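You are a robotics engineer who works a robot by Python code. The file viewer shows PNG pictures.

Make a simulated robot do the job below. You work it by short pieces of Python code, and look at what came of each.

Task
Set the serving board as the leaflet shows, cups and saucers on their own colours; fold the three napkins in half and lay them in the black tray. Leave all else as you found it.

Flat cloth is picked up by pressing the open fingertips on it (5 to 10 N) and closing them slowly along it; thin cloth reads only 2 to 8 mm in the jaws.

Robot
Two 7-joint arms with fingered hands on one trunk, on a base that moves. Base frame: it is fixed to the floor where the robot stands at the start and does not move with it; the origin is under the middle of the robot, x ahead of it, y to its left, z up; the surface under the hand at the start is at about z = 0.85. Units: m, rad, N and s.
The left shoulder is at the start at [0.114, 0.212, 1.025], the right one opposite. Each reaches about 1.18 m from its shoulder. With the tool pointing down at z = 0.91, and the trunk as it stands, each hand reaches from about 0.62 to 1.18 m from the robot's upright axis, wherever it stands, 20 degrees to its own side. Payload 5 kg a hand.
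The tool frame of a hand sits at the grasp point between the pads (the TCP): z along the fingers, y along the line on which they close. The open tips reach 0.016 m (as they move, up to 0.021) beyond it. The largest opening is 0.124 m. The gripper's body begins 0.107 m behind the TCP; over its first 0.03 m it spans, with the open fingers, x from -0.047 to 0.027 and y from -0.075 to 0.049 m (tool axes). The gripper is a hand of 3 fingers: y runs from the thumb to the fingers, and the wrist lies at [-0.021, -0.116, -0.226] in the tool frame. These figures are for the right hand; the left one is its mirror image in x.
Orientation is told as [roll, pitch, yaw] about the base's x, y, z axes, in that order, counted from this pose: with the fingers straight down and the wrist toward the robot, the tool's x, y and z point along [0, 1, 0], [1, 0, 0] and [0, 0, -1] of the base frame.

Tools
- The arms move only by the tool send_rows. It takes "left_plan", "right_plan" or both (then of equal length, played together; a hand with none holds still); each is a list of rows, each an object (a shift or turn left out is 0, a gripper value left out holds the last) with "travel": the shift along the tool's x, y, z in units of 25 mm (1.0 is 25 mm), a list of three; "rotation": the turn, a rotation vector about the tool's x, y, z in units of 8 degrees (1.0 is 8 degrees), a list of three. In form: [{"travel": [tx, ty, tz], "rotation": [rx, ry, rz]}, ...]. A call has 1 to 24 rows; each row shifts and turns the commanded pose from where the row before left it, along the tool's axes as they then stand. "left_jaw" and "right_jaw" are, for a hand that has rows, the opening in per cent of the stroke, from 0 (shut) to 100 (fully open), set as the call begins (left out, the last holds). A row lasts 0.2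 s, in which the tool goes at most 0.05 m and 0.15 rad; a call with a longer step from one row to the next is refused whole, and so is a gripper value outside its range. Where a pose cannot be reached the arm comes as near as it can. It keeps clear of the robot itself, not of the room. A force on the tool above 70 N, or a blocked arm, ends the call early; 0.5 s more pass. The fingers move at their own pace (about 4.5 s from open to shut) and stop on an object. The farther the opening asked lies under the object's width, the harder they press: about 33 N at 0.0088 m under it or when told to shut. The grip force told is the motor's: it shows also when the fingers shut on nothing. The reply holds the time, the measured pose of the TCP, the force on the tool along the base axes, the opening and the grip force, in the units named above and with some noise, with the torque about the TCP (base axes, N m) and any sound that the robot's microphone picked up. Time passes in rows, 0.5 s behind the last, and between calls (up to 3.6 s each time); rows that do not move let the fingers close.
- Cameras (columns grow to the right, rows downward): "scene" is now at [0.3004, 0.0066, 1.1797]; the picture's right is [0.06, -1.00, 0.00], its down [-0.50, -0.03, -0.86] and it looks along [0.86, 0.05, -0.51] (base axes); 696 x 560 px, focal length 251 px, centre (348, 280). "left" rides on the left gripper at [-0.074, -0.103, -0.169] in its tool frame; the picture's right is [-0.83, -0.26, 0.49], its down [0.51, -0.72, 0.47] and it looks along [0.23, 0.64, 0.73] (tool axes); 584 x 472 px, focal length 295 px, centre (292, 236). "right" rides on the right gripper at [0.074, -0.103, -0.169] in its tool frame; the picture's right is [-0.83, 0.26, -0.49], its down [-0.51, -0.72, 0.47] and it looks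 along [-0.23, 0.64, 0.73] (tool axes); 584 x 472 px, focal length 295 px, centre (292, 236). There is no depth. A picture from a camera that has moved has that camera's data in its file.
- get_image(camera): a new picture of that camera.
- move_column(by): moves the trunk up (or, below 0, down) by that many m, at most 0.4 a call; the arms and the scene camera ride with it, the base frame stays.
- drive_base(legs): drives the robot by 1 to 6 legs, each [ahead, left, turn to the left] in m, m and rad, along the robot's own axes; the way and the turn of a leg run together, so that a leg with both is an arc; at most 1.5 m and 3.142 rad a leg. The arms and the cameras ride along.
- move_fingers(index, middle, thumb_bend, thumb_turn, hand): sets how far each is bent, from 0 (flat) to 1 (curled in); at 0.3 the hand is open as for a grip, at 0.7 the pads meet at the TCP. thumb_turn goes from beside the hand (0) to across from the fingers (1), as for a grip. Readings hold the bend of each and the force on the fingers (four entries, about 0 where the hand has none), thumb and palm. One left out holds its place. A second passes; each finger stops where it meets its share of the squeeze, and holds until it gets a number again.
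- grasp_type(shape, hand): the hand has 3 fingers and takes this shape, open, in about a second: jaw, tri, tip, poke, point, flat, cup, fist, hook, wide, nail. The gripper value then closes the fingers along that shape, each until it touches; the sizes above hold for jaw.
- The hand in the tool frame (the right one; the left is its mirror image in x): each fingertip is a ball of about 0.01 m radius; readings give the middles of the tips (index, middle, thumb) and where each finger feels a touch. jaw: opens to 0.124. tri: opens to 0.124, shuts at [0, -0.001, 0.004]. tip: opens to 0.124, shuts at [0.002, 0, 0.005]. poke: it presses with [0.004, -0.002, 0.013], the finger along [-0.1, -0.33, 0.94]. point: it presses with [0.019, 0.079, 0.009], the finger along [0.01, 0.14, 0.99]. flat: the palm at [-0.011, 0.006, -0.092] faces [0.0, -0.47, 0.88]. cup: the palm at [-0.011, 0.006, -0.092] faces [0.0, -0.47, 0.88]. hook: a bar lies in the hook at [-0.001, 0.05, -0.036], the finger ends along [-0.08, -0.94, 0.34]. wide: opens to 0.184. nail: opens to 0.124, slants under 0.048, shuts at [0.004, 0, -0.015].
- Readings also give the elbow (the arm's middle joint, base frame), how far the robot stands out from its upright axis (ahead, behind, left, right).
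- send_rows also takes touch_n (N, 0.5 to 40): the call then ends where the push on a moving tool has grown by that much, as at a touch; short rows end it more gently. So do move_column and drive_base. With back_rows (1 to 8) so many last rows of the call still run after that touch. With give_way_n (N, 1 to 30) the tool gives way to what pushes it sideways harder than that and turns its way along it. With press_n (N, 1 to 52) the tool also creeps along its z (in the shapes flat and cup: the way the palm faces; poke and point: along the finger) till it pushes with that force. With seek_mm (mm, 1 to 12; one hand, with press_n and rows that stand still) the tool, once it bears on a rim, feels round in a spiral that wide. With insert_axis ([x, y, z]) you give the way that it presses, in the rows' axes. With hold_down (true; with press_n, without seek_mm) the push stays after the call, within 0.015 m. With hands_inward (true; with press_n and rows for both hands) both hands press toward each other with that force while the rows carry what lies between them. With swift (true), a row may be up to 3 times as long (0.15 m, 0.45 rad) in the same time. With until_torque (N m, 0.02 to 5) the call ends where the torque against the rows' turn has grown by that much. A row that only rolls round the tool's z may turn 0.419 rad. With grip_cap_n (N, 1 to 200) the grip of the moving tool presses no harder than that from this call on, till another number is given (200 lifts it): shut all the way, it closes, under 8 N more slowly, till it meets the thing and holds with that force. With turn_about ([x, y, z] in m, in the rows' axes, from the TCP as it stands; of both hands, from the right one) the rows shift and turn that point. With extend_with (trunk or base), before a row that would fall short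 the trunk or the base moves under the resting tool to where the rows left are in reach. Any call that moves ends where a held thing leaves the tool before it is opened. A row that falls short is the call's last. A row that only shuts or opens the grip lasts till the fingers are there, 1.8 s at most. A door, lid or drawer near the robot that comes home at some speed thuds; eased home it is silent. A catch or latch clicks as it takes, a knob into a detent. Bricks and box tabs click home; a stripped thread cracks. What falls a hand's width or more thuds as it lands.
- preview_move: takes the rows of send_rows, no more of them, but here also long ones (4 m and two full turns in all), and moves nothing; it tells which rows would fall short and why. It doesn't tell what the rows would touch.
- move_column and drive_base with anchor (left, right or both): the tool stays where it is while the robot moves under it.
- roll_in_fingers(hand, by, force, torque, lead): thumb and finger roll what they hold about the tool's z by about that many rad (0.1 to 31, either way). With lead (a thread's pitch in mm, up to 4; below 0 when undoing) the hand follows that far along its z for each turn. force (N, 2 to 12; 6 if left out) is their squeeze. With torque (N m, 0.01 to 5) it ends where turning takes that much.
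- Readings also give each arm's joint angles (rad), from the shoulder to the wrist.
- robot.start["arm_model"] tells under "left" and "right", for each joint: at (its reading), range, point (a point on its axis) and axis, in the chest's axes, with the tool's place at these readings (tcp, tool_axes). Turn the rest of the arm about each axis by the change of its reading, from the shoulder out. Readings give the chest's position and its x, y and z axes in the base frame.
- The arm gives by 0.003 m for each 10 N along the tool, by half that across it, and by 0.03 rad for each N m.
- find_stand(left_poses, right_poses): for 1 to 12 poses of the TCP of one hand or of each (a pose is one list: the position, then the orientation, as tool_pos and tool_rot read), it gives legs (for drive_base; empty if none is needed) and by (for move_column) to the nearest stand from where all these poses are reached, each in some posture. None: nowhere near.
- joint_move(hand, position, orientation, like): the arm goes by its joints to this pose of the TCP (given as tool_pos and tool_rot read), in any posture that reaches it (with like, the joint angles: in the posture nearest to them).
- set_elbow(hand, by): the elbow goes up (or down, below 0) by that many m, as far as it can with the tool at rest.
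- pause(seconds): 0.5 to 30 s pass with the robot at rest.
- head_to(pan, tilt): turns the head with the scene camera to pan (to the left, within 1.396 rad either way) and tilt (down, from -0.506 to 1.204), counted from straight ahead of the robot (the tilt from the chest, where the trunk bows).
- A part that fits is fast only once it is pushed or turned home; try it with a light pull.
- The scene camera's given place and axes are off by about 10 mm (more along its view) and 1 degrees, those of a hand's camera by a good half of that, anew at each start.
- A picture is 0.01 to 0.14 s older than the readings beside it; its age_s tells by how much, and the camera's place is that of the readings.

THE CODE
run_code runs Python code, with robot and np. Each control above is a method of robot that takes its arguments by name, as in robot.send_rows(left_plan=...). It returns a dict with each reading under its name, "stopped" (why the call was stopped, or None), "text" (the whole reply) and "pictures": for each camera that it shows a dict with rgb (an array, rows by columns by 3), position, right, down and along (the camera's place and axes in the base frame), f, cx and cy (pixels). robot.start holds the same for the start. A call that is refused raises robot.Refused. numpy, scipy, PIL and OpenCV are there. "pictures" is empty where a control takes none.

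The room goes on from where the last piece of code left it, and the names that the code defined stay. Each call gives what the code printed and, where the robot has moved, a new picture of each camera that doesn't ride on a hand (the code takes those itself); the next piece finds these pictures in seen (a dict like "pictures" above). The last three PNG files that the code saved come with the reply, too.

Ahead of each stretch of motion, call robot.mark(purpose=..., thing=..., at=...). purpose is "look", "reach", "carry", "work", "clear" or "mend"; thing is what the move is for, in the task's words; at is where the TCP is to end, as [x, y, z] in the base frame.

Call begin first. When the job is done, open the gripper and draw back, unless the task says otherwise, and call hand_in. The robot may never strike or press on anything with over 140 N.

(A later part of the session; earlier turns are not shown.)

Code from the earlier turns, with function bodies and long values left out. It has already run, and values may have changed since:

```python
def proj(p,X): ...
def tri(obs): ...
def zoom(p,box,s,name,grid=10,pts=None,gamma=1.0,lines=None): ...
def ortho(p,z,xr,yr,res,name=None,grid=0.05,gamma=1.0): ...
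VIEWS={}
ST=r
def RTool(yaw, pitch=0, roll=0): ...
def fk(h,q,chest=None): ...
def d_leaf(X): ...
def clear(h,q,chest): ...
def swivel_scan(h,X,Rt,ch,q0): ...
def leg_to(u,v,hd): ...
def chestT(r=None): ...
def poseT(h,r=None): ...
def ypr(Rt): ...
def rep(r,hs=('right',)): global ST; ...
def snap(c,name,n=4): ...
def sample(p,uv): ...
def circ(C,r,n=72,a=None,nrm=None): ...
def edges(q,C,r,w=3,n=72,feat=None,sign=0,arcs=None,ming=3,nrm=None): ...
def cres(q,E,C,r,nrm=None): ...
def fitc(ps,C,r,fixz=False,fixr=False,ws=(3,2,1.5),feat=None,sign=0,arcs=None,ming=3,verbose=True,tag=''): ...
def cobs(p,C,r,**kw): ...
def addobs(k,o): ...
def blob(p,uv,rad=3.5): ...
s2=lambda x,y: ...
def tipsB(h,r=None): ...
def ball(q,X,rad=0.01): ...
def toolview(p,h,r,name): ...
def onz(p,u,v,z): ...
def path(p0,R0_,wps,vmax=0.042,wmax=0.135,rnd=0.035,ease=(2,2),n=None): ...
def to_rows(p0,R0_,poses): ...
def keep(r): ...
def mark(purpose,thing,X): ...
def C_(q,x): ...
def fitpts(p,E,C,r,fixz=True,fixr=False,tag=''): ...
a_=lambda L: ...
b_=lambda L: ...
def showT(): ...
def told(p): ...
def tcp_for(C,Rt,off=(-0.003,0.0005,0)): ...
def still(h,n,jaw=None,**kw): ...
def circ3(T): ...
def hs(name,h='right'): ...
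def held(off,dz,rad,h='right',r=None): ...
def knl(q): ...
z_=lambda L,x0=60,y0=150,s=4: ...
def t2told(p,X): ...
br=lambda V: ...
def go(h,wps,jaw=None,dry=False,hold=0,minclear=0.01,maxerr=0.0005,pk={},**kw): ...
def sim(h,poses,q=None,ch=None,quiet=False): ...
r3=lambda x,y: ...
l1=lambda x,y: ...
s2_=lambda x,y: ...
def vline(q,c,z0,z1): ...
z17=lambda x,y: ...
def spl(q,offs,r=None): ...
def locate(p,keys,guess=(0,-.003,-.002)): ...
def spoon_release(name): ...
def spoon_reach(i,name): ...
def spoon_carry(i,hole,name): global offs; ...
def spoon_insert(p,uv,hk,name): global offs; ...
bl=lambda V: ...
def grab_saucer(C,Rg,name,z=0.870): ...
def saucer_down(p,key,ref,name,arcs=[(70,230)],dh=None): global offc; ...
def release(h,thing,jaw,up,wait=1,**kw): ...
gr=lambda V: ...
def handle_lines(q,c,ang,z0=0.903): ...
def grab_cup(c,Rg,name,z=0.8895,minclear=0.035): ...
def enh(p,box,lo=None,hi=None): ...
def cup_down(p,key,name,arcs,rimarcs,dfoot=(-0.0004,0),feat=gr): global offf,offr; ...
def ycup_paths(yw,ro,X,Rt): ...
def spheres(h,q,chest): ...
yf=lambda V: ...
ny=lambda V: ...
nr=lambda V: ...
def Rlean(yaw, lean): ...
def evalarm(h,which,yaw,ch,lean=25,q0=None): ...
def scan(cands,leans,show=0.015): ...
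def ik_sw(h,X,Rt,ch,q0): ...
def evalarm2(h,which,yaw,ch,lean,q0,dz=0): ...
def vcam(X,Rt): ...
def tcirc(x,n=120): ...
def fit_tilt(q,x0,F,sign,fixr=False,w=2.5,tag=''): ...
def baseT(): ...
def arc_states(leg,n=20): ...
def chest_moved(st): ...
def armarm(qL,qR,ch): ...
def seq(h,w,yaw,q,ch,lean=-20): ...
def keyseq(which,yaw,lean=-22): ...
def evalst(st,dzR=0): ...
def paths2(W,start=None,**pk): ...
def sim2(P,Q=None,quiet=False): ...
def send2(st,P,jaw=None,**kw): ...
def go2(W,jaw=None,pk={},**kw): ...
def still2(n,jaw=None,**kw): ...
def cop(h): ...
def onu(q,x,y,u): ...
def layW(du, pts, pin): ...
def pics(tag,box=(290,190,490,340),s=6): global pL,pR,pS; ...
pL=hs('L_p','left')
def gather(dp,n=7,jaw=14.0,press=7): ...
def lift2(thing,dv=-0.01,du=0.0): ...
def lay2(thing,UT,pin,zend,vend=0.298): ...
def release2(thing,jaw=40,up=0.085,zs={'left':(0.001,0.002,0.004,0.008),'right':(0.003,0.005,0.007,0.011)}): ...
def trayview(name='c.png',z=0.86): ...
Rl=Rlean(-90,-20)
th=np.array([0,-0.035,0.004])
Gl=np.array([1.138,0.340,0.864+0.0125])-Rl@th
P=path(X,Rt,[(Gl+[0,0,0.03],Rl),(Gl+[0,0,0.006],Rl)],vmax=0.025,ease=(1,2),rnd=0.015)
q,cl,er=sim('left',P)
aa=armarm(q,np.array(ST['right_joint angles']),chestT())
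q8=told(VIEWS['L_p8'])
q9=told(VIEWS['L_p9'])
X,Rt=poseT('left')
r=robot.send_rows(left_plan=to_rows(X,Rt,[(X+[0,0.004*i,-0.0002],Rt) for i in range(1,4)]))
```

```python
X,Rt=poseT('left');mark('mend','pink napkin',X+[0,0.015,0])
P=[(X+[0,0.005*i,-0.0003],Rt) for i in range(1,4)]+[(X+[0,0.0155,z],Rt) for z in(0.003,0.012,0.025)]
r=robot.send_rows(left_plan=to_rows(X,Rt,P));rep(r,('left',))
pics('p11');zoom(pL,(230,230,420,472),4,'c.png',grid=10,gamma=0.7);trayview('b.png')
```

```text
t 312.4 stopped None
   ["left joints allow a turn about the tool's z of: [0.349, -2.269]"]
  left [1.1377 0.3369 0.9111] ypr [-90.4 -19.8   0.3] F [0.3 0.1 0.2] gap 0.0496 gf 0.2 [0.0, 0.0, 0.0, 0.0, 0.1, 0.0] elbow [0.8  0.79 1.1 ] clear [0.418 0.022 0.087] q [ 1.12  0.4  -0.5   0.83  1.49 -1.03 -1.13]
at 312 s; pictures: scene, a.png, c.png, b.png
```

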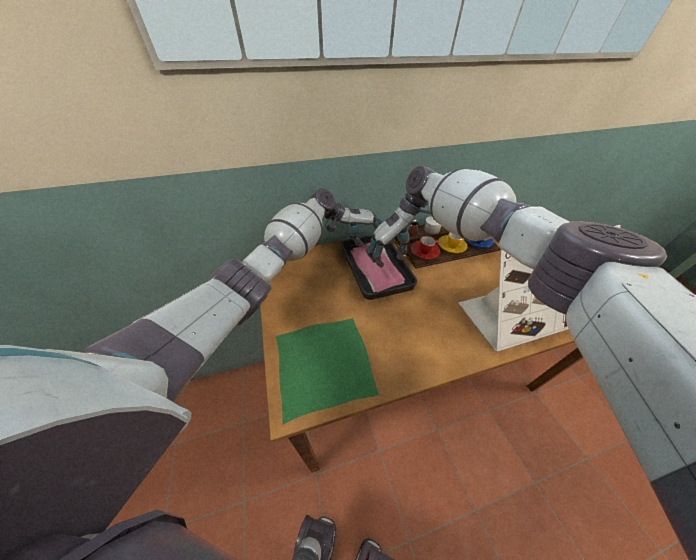

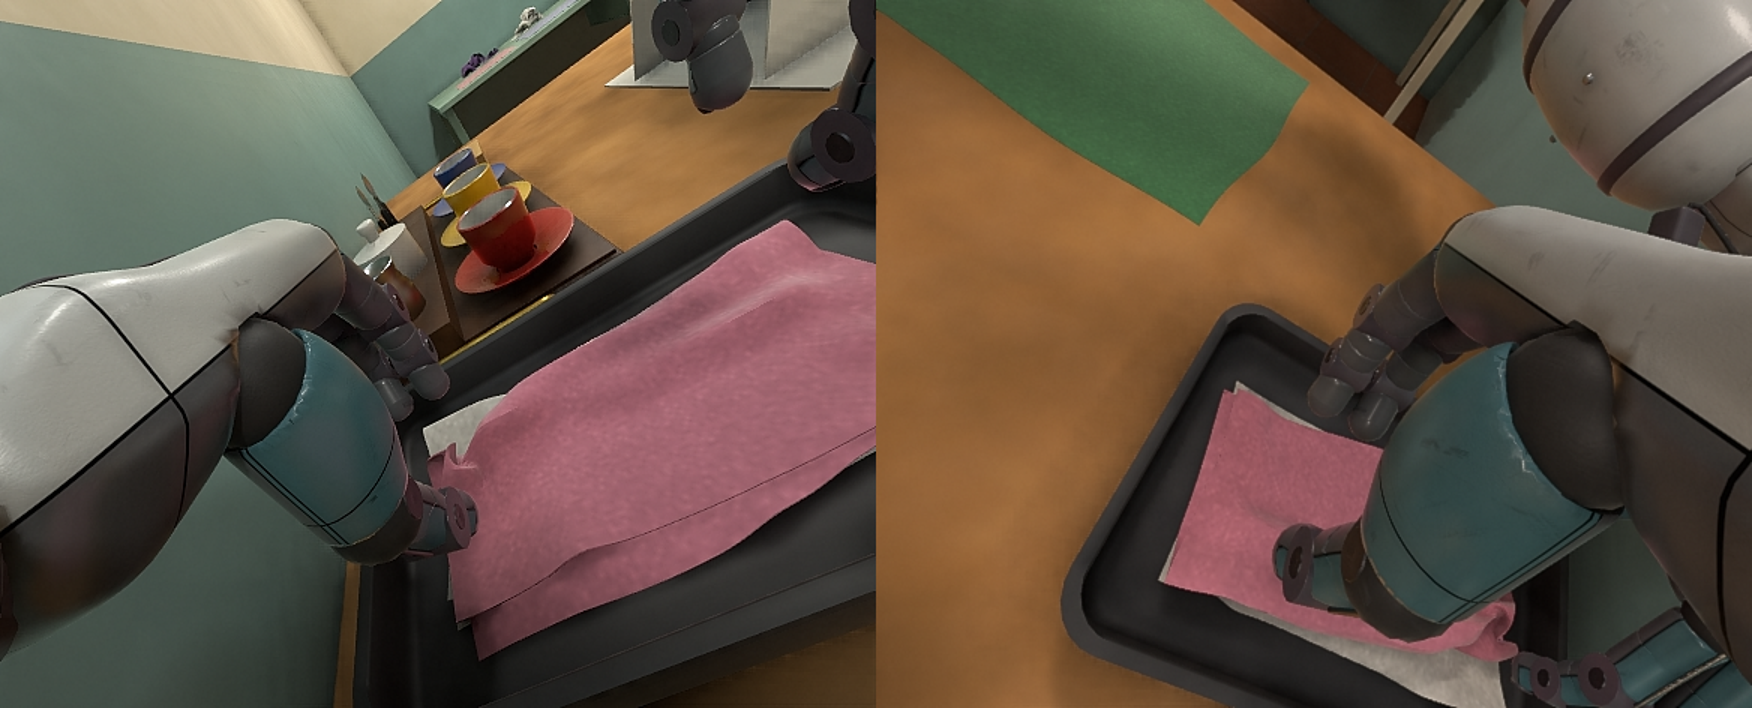

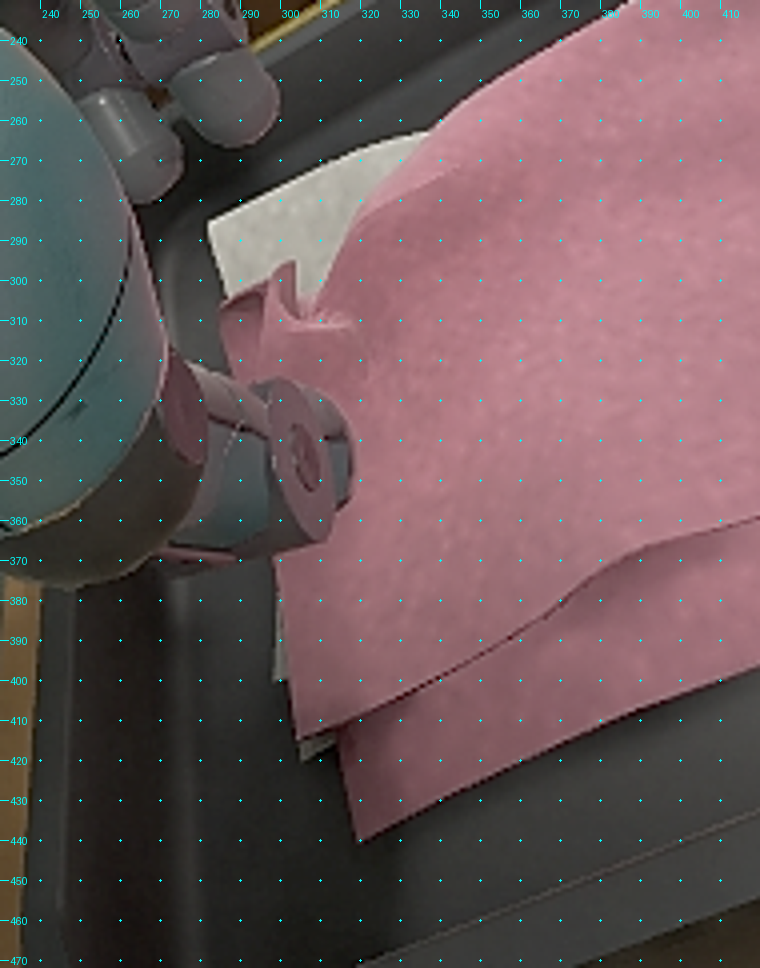

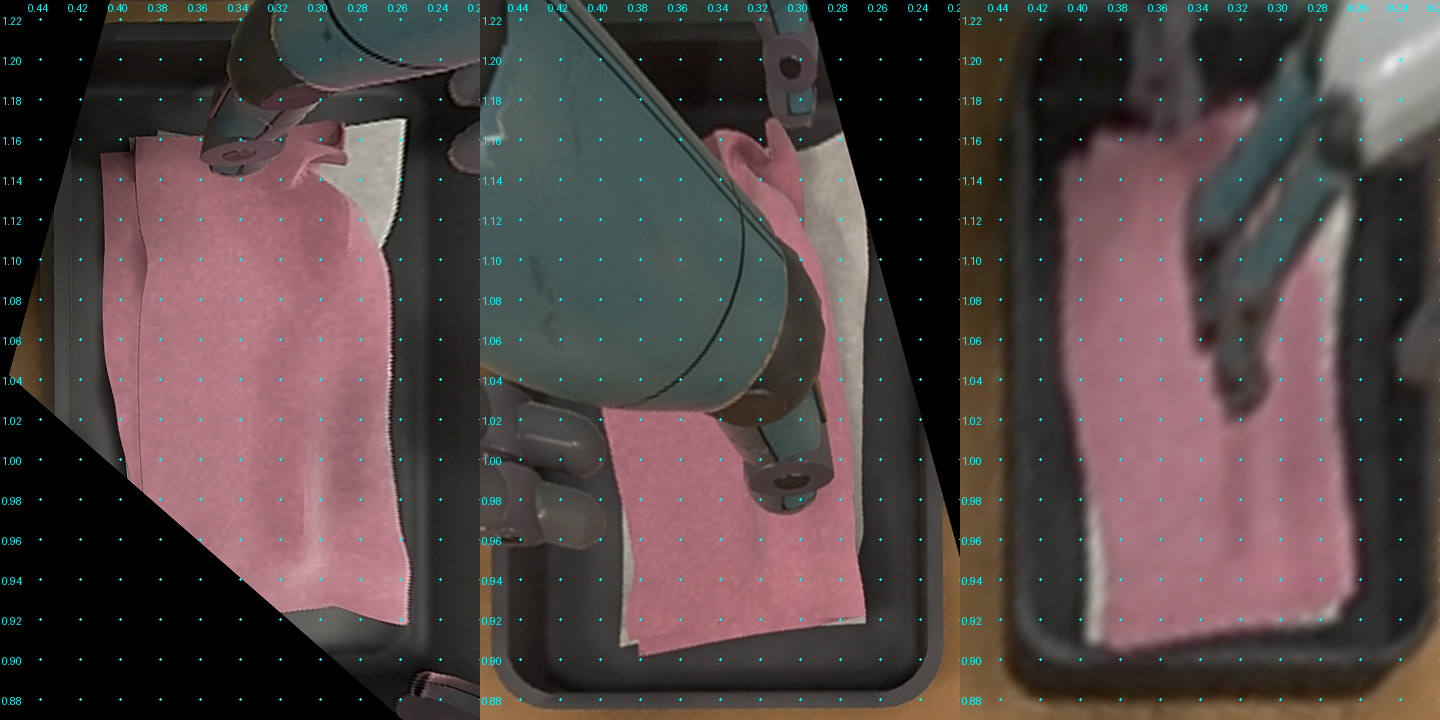

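```python
from scipy.ndimage import gaussian_filter,uniform_filter
def hmap(qs,ur=(0.89,1.19),vr=(0.24,0.43),zs=np.arange(0.85,0.9,0.001),res=0.001,win=11):
    sc=[]
    for z in zs:
        I=[]
        for q in qs:
            a=ortho(q,z,ur,vr,res).astype(float).mean(2);a=np.log(a+5);a=gaussian_filter(a,0.7)-gaussian_filter(a,3);a=np.clip(a,-0.04,0.04)
            I.append(a)
        s=0;n=0
        for i in range(len(I)):
            for j in range(i):
                s=s+uniform_filter(I[i]*I[j],win)/np.sqrt(uniform_filter(I[i]**2,win)*uniform_filter(I[j]**2,win)+1e-12);n+=1
        sc.append(gaussian_filter(s/n,1.5))
    sc=np.array(sc);return zs[sc.argmax(0)],sc.max(0)
def showh(H,C,ur=(0.89,1.19),vr=(0.24,0.43),th=0.45):
    vs=np.arange(0.41,0.255,-0.01);print('      ',' '.join('%4d'%round(v*1000) for v in vs))
    for u in np.arange(1.16,0.91,-0.02):
        print('%.2f  '%u,' '.join(('%4d'%round(H[int((ur[1]-u)*1000),int((vr[1]-v)*1000)]*1000-856) if C[int((ur[1]-u)*1000),int((vr[1]-v)*1000)]>th else '   .') for v in vs))
H,C=hmap([told(VIEWS['L_p8']),told(VIEWS['L_p9'])]);showh(H,C)
print('white alone');H,C=hmap([told(VIEWS['L_w10']),told(VIEWS['L_p6'])]);showh(H,C)
```

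```text
410  400  390  380  370  360  350  340  330  320  310  300  290  280  270  260
1.16      .   21    2    2    3    7    4    .    .   22    .    2   18   12   15    .
1.14      .   -3    2   -4    3    3    .    .    .    .   -6    .    .    .   13   42
1.12     18    4    3    3    3    5    2    2    3    4    6   12   33    .    .    .
1.10      9    4    4    3   11   10    9    9    8    7    6   28   28   27    .    .
1.08      7    4    4    3    3    3    2    2    2    2    3    5   30   26   25    .
1.06      5    3    3    3    3    3    2    2    2    3    8   13   19   23   24   33
1.04      8    3    3    4    2    2    2    2    2    5   16   19   22   21    .    .
1.02      .   32    2    2    2    2    2    2    2    7   15   15   17   17   16    .
1.00      .    .    .    .    .    2    2    2    2   16   15   11   14   13   13    .
0.98      .    .    .    .    .    .    .    2    3   16   14   10   35   17   15    .
0.96      .    .    .    .    .    .    .    .   36   15   12   10   13   21   43    .
0.94      .    .    .    .    .    .    .    .    .   39   28   16   33   31   43    .
0.92      .    .    .    .    .    .    .    .    .    .    .    0   -6   16   13    .
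white alone
        410  400  390  380  370  360  350  340  330  320  310  300  290  280  270  260
1.16     15   -6    .    .    2    .    .    .    .    .   31    .    .    .    .    .
1.14      5   22   21    .   36    .    .    .    .    .    .   -1    0   29   12   20
1.12      .    .    .    .    .    .    .   -2   -2   -2   -3   -3   -2   30   10    .
1.10     29   -2   -3   -2   -2   -2   -2   -2   -2   -3   -3   -3   31   -1    4   22
1.08      3   -3    .   -2   -2   -3   -3   -3   -3   -3   -3   -3   23    1    0   -2
1.06      3   -3   -4   -2   -2   -3   -3   -3   -3   -3   -3   40    1    1    0   -3
1.04     -6   -3   -3   -2   -2   -3   -3   -3   -3   -3   -3   -3    1    2    2    0
1.02     -6   -4   -4   -2   -3   -3   -3   -3   -3   -3   -3   -2    2    5    4   43
1.00     15   -3   -3   -2   -3   -3   -3   -4   -3   -3   -3   -2   36    8    7   43
0.98      .    .   -5    .   -3   -3   -3   -3   -3   -4   -3   -1   35   10    9   28
0.96      .    .    .    .    .    .   -4   -3   -3   -3   -2   -1    2   12   10    .
0.94      .    .    .    .    .    .    .    .   -3   -3   -2   -2    0   22   24    6
0.92      .    .    .    .    .    .    .    .   14    .    .   -1   -1   -1    3    .
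at 312 s; pictures: none, as the robot has not moved
```

```python
pL=snap('left','L_p11',12);pR=snap('right','R_p11',12)
zoom(pR,(290,380,450,472),8,'a.png',grid=10,gamma=0.7);zoom(pL,(270,220,420,340),8,'b.png',grid=10,gamma=0.9)
qL=told(pL);qR=told(pR)
zoom(VIEWS['S_p11'],(345,235,415,300),14,'c.png',grid=10)
```

```text
at 312 s; pictures: a.png, b.png, c.png
```

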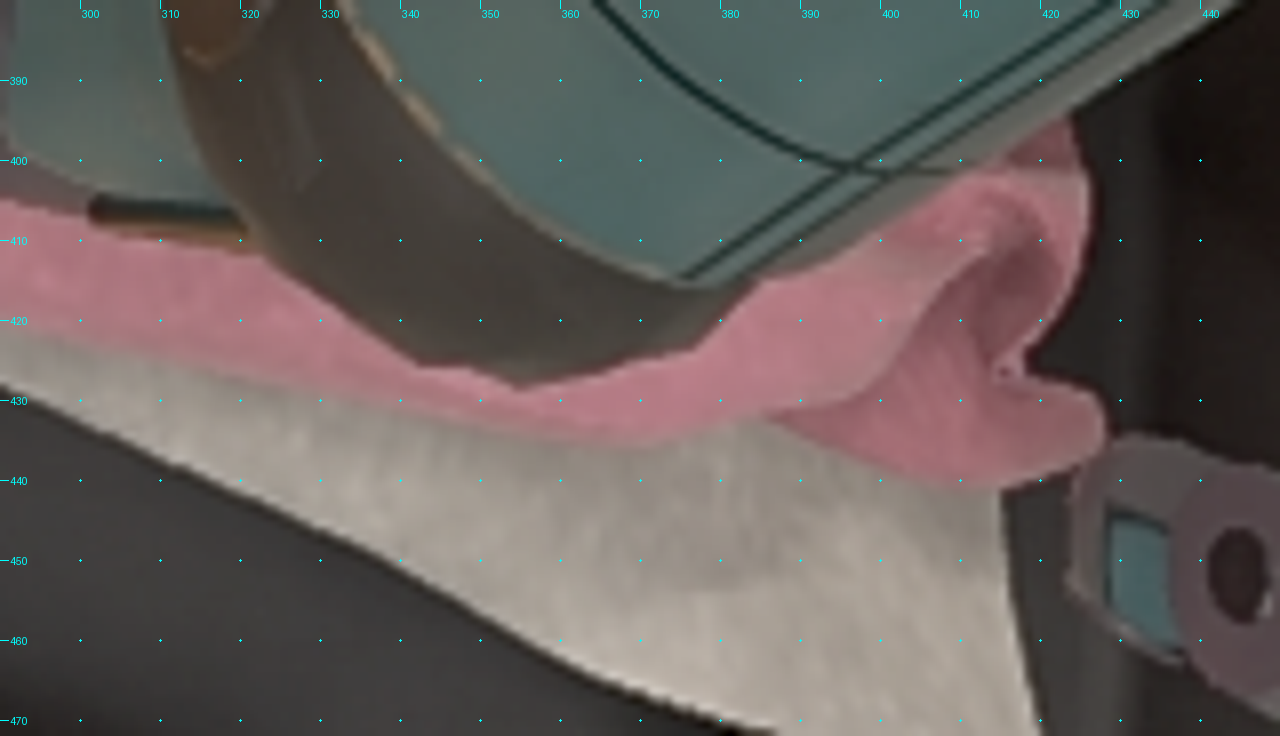

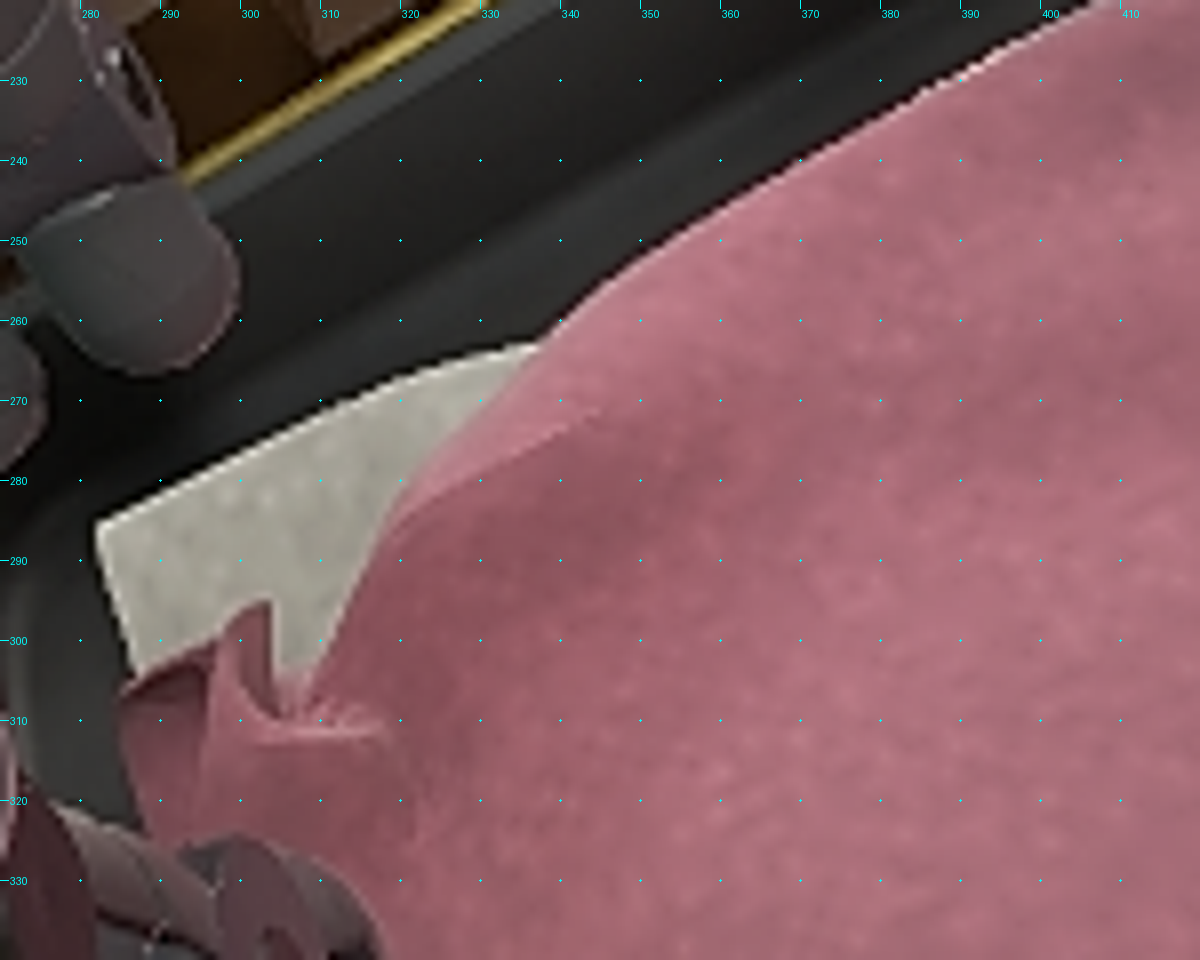

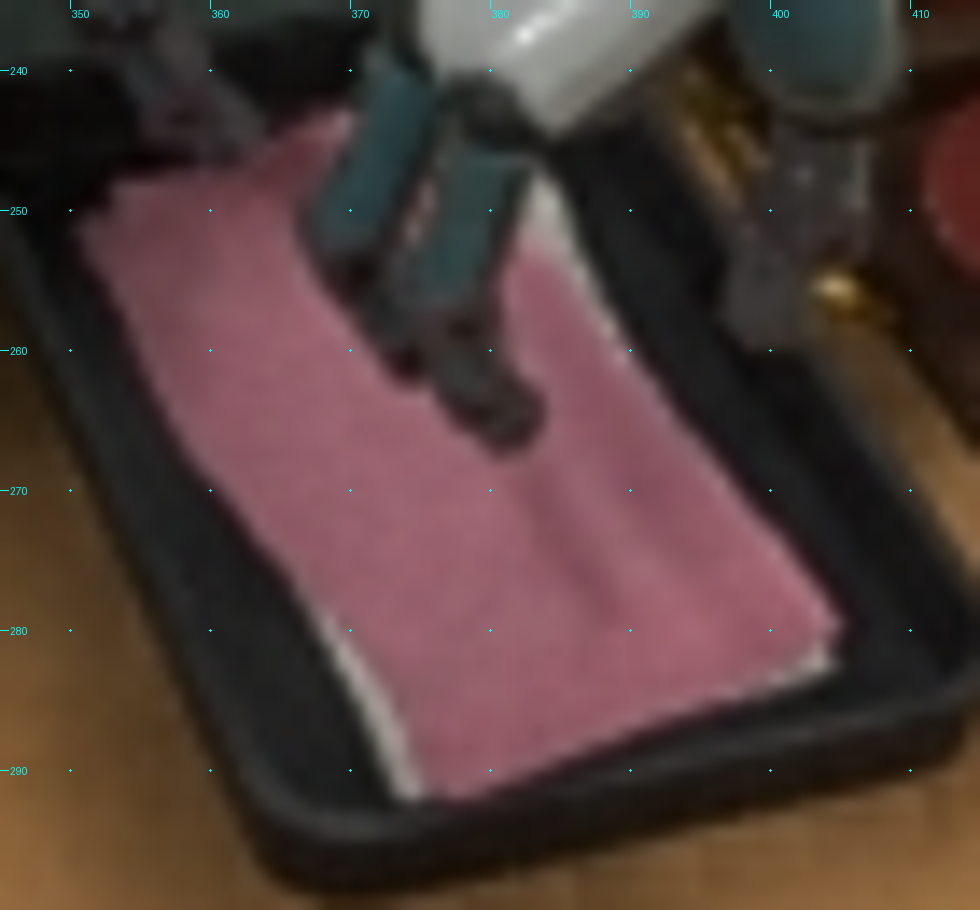

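```python
def epi(qa,a,qb,zs):
    return [(round(z,3),onz(qa,*a,z)[:2].round(3).tolist(),proj(qb,onz(qa,*a,z)+[-0.003,-0.001,-0.005]).round(0).tolist()) for z in zs]
zs=np.arange(0.86,0.895,0.005)
for n,a in[('A far tip',(285,306.5)),('A mid',(297,299.5)),('lip',(303.5,295)),('B',(296,318)),('B2',(303,311.5)),('notch',(307,309)),('fold',(320,283)),('fold2',(350,252)),('white corner',(282,285.5))]:
    print(n,epi(qL,a,qR,zs))
```

```text
A far tip [(np.float64(0.86), [1.169, 0.289], [421.0, 462.0]), (np.float64(0.865), [1.166, 0.294], [424.0, 455.0]), (np.float64(0.87), [1.163, 0.3], [426.0, 448.0]), (np.float64(0.875), [1.16, 0.306], [428.0, 442.0]), (np.float64(0.88), [1.157, 0.312], [431.0, 435.0]), (np.float64(0.885), [1.154, 0.318], [433.0, 428.0]), (np.float64(0.89), [1.151, 0.323], [436.0, 421.0]), (np.float64(0.895), [1.148, 0.329], [438.0, 414.0])]
A mid [(np.float64(0.86), [1.155, 0.288], [411.0, 457.0]), (np.float64(0.865), [1.153, 0.294], [414.0, 451.0]), (np.float64(0.87), [1.15, 0.3], [416.0, 444.0]), (np.float64(0.875), [1.147, 0.306], [419.0, 438.0]), (np.float64(0.88), [1.145, 0.311], [422.0, 431.0]), (np.float64(0.885), [1.142, 0.317], [424.0, 424.0]), (np.float64(0.89), [1.14, 0.323], [427.0, 417.0]), (np.float64(0.895), [1.137, 0.329], [430.0, 410.0])]
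lip [(np.float64(0.86), [1.148, 0.287], [405.0, 456.0]), (np.float64(0.865), [1.145, 0.293], [408.0, 450.0]), (np.float64(0.87), [1.143, 0.299], [411.0, 443.0]), (np.float64(0.875), [1.141, 0.305], [413.0, 436.0]), (np.float64(0.88), [1.138, 0.31], [416.0, 429.0]), (np.float64(0.885), [1.136, 0.316], [419.0, 423.0]), (np.float64(0.89), [1.133, 0.322], [422.0, 416.0]), (np.float64(0.895), [1.131, 0.328], [425.0, 409.0])]
B [(np.float64(0.86), [1.159, 0.309], [416.0, 435.0]), (np.float64(0.865), [1.156, 0.315], [418.0, 429.0]), (np.float64(0.87), [1.153, 0.32], [421.0, 423.0]), (np.float64(0.875), [1.151, 0.325], [423.0, 417.0]), (np.float64(0.88), [1.148, 0.33], [426.0, 411.0]), (np.float64(0.885), [1.145, 0.336], [428.0, 405.0]), (np.float64(0.89), [1.143, 0.341], [431.0, 399.0]), (np.float64(0.895), [1.14, 0.346], [433.0, 392.0])]
B2 [(np.float64(0.86), [1.151, 0.306], [410.0, 435.0]), (np.float64(0.865), [1.148, 0.312], [412.0, 429.0]), (np.float64(0.87), [1.146, 0.317], [415.0, 423.0]), (np.float64(0.875), [1.144, 0.322], [418.0, 417.0]), (np.float64(0.88), [1.141, 0.328], [420.0, 411.0]), (np.float64(0.885), [1.139, 0.333], [423.0, 405.0]), (np.float64(0.89), [1.136, 0.338], [426.0, 399.0]), (np.float64(0.895), [1.134, 0.344], [428.0, 393.0])]
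notch [(np.float64(0.86), [1.147, 0.306], [407.0, 434.0]), (np.float64(0.865), [1.144, 0.311], [409.0, 428.0]), (np.float64(0.87), [1.142, 0.317], [412.0, 422.0]), (np.float64(0.875), [1.14, 0.322], [415.0, 416.0]), (np.float64(0.88), [1.137, 0.327], [417.0, 410.0]), (np.float64(0.885), [1.135, 0.333], [420.0, 404.0]), (np.float64(0.89), [1.133, 0.338], [423.0, 398.0]), (np.float64(0.895), [1.13, 0.343], [426.0, 391.0])]
fold [(np.float64(0.86), [1.129, 0.283], [390.0, 454.0]), (np.float64(0.865), [1.127, 0.289], [393.0, 447.0]), (np.float64(0.87), [1.125, 0.295], [396.0, 440.0]), (np.float64(0.875), [1.123, 0.301], [399.0, 434.0]), (np.float64(0.88), [1.121, 0.307], [403.0, 427.0]), (np.float64(0.885), [1.119, 0.313], [406.0, 420.0]), (np.float64(0.89), [1.117, 0.319], [409.0, 413.0]), (np.float64(0.895), [1.116, 0.325], [412.0, 406.0])]
fold2 [(np.float64(0.86), [1.091, 0.265], [355.0, 463.0]), (np.float64(0.865), [1.09, 0.271], [359.0, 456.0]), (np.float64(0.87), [1.089, 0.278], [363.0, 449.0]), (np.float64(0.875), [1.088, 0.284], [368.0, 441.0]), (np.float64(0.88), [1.088, 0.291], [372.0, 434.0]), (np.float64(0.885), [1.087, 0.297], [376.0, 426.0]), (np.float64(0.89), [1.086, 0.304], [381.0, 419.0]), (np.float64(0.895), [1.085, 0.31], [385.0, 411.0])]
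white corner [(np.float64(0.86), [1.171, 0.257], [419.0, 501.0]), (np.float64(0.865), [1.168, 0.264], [422.0, 493.0]), (np.float64(0.87), [1.165, 0.271], [424.0, 485.0]), (np.float64(0.875), [1.162, 0.277], [427.0, 477.0]), (np.float64(0.88), [1.159, 0.284], [429.0, 469.0]), (np.float64(0.885), [1.156, 0.291], [432.0, 461.0]), (np.float64(0.89), [1.152, 0.297], [435.0, 453.0]), (np.float64(0.895), [1.149, 0.304], [437.0, 444.0])]
at 312 s; pictures: none, as the robot has not moved
```

```python
Rl=RTool(-90,-0.5,0);X,Rt=poseT('left');G1=np.array([1.139,0.344,0.903]);G2=np.array([1.139,0.333,0.879])
mark('mend','pink napkin',G2)
P=path(X,Rt,[(G1+[0,0,0.004],Rl)],vmax=0.03,ease=(1,1));P+=path(*P[-1],[(G1-[0,0.001,0.006],Rl),(G2,Rl)],vmax=0.008,ease=(0,1),rnd=0.005)
q,cl,er=sim('left',P);aa=armarm(q,np.array(ST['right_joint angles']),chestT());print(aa);assert aa>0.03 and cl[1]>0.008 and er<5e-4
r=robot.send_rows(left_plan=to_rows(X,Rt,P),left_jaw=31.0);rep(r,('left',))
X,Rt=poseT('left')
if ST['left_force'][2]<1.5:
    r=robot.send_rows(left_plan=to_rows(X,Rt,[(X-[0,0,0.0015*i],Rt) for i in range(1,6)]),touch_n=2.5);rep(r,('left',))
cop('left');print(r.get('left_touch'),r['left_fingertips'])
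pics('p12');zoom(pL,(230,200,420,442),4,'c.png',grid=10,gamma=0.7);zoom(pR,(330,360,490,472),7,'b.png',grid=10,gamma=0.7)
```

```text
sim rows 9 clear leaflet/wall/table [0.414 0.016 0.075] at [3 3 8] err 0.0000 margin 0.60 q [ 1.27  0.33 -0.69  0.63  1.27 -1.11 -0.98] elbow [0.82 0.73 1.15]
0.07362175237176957
t 314.6 stopped None
   ["left joints allow a turn about the tool's z of: [0.175, -1.396]"]
  left [1.139  0.3321 0.8801] ypr [-90.   -1.1   0.1] F [-0.3  0.6  0.5] gap 0.0386 gf 0.0 [0.0, 0.0, 0.0, 0.1, 0.1, 0.0] elbow [0.82 0.73 1.15] clear [0.417 0.018 0.075] q [ 1.27  0.32 -0.68  0.64  1.27 -1.11 -0.98]
t 316.2 stopped stopped in row 5 (left hand): the force on the tool changed by as much as was asked; the commanded pose now lies on the row's line, as far along as the tool got
   ["left joints allow a turn about the tool's z of: [0.175, -1.222]", "stopped in row 5 (left hand): the force on the tool changed by as much as was asked; the commanded pose now lies on the row's line, as far along as the tool got"]
  left [1.139  0.3324 0.8751] ypr [-90.   -1.    0.1] F [0.1 0.4 1.1] gap 0.0392 gf 0.1 [0.1, 0.0, 0.0, 0.1, 0.0, 0.0] elbow [0.82 0.73 1.15] clear [0.417 0.018 0.07 ] q [ 1.27  0.32 -0.68  0.63  1.27 -1.11 -0.99]
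left F tool [ 0.1 -0.4 -1.1] T [-0.073 -0.045  0.019] centre of pressure x,y -0.042 0.071
None [[-0.0084, 0.0285, 0.0047], [0.0161, 0.0286, 0.0047], [0.0015, -0.0295, 0.0041]]
at 316 s; pictures: scene, a.png, c.png, b.png
```

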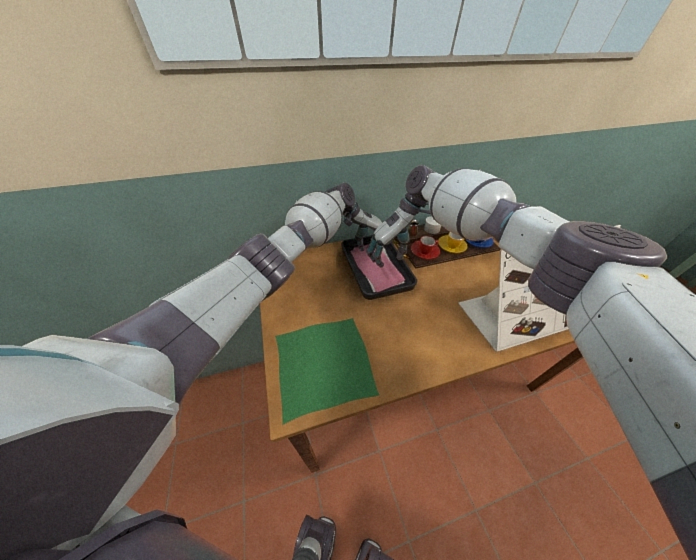

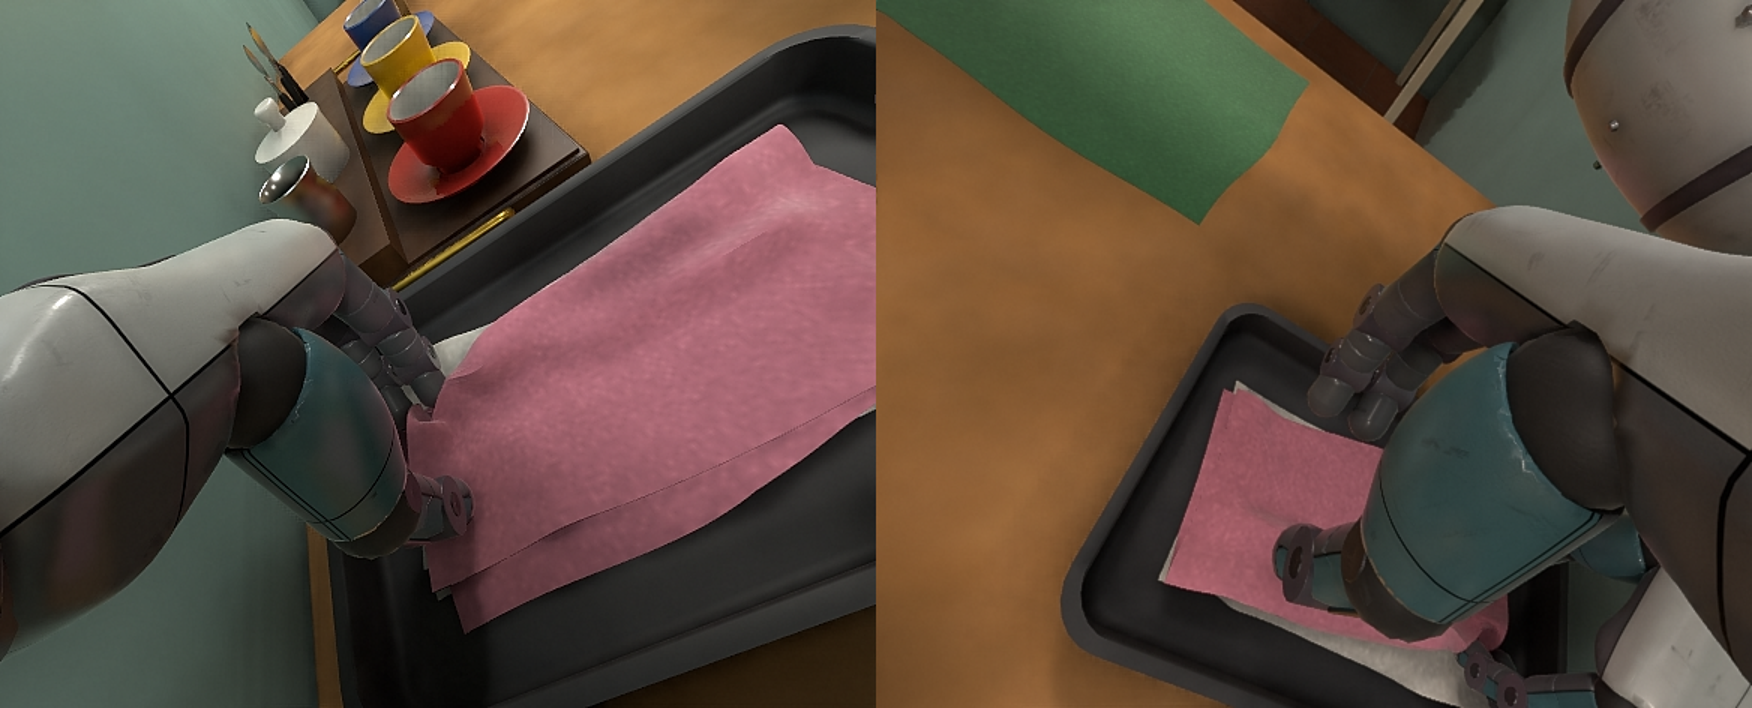

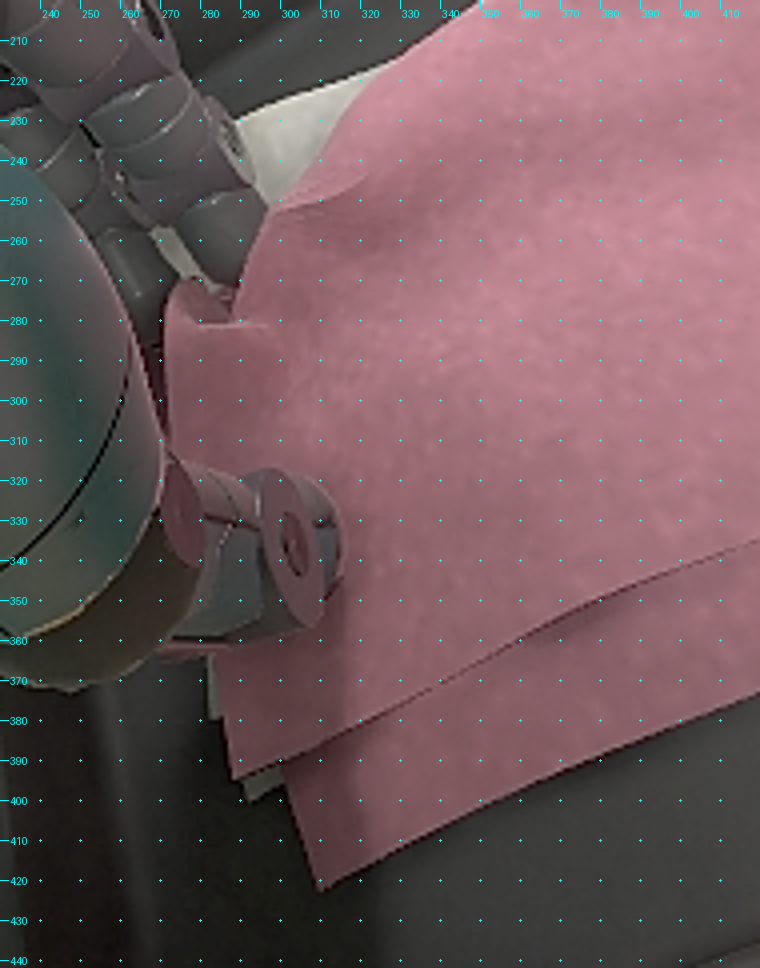

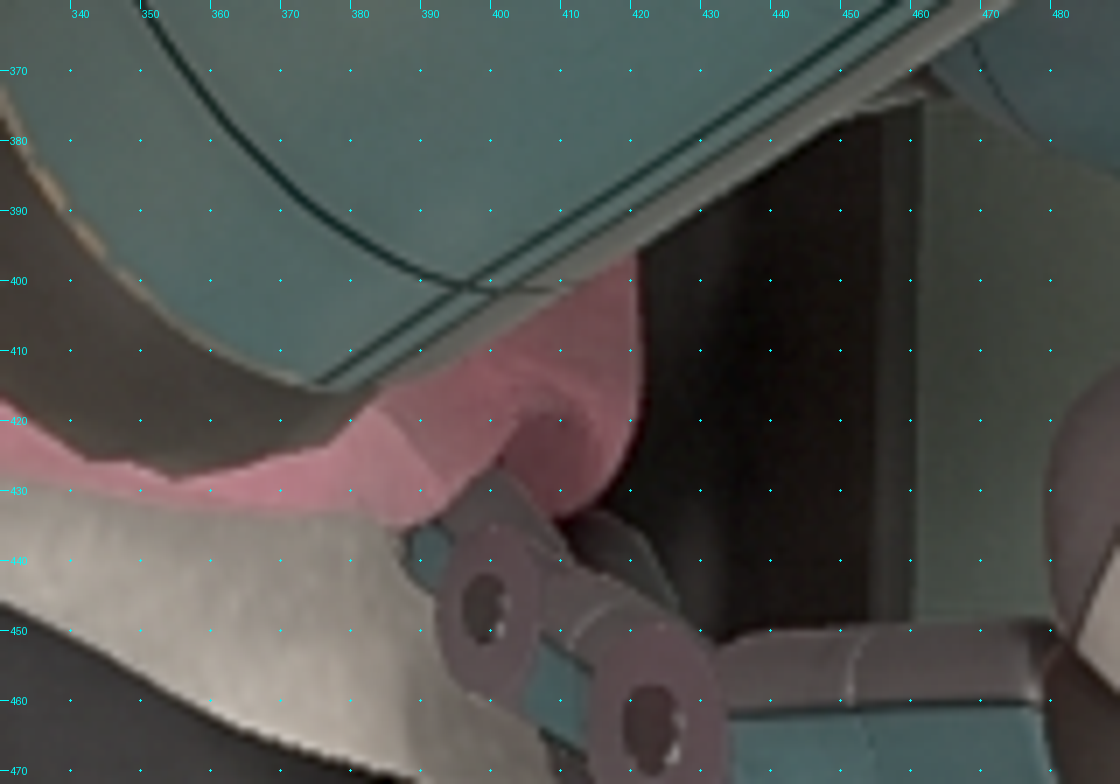

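```python
X,Rt=poseT('left');mark('mend','pink napkin',X)
r=robot.send_rows(left_plan=to_rows(X,RTool(-90,0,0),[(X,RTool(-90,-0.7,0))])+[{}]*2,press_n=3);rep(r,('left',));cop('left');print(r.get('left_touch'),r['left_fingertips'],r['left_wrist_torque'])
```

```text
t 317.3 stopped None
   ["left joints allow a turn about the tool's z of: [0.175, -1.222]"]
  left [1.1385 0.3323 0.8749] ypr [-90.   -1.4   0. ] F [0.4 0.3 1.7] gap 0.04 gf 0.1 [0.0, 0.0, 0.1, 0.0, 0.1, 0.1] elbow [0.81 0.73 1.15] clear [0.419 0.018 0.069] q [ 1.26  0.32 -0.67  0.63  1.27 -1.11 -0.99]
left F tool [ 0.4 -0.3 -1.7] T [-0.004  0.019  0.02 ] centre of pressure x,y 0.008 0.005
None [[-0.0084, 0.0285, 0.0047], [0.0161, 0.0286, 0.0047], [0.0015, -0.0295, 0.0041]] [0.0, -0.02, -0.02]
at 317 s; pictures: scene
```

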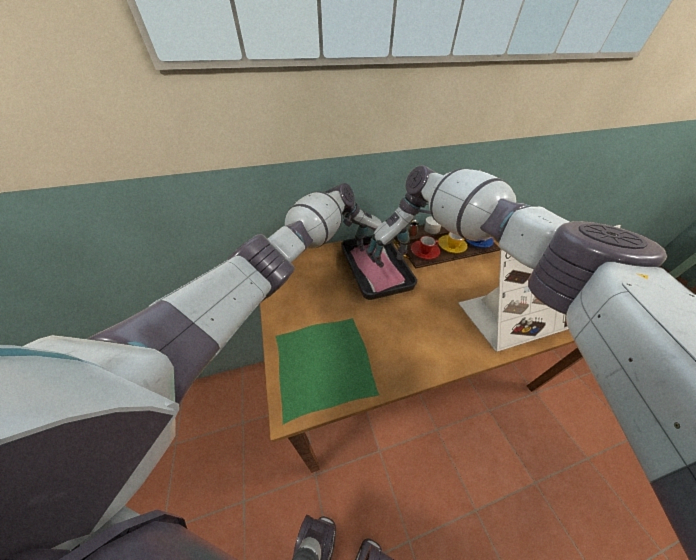

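```python
r=robot.send_rows(left_plan=[{}]*4,left_jaw=51.0,press_n=3);rep(r,('left',));cop('left');print(r.get('left_touch'),r['left_fingertips'])
pics('p13');zoom(pL,(230,200,420,442),4,'c.png',grid=10,gamma=0.7);zoom(pR,(330,360,490,472),7,'b.png',grid=10,gamma=0.7)
```

```text
t 319.0 stopped None
   ["left joints allow a turn about the tool's z of: [0.175, -1.222]"]
  left [1.1384 0.3333 0.8748] ypr [-90.   -1.1   0. ] F [-0.4  1.9  3.9] gap 0.0652 gf 0.1 [0.1, 0.1, 0.0, 0.1, 0.0, 0.1] elbow [0.81 0.73 1.15] clear [0.417 0.019 0.07 ] q [ 1.26  0.32 -0.67  0.63  1.27 -1.11 -0.99]
left F tool [-0.3 -1.8 -3.9] T [ 0.163  0.052 -0.029] centre of pressure x,y 0.015 -0.034
None [[-0.0094, 0.0408, 0.0042], [0.016, 0.0408, 0.0043], [-0.0004, -0.0445, 0.0036]]
at 319 s; pictures: scene, a.png, c.png, b.png
```

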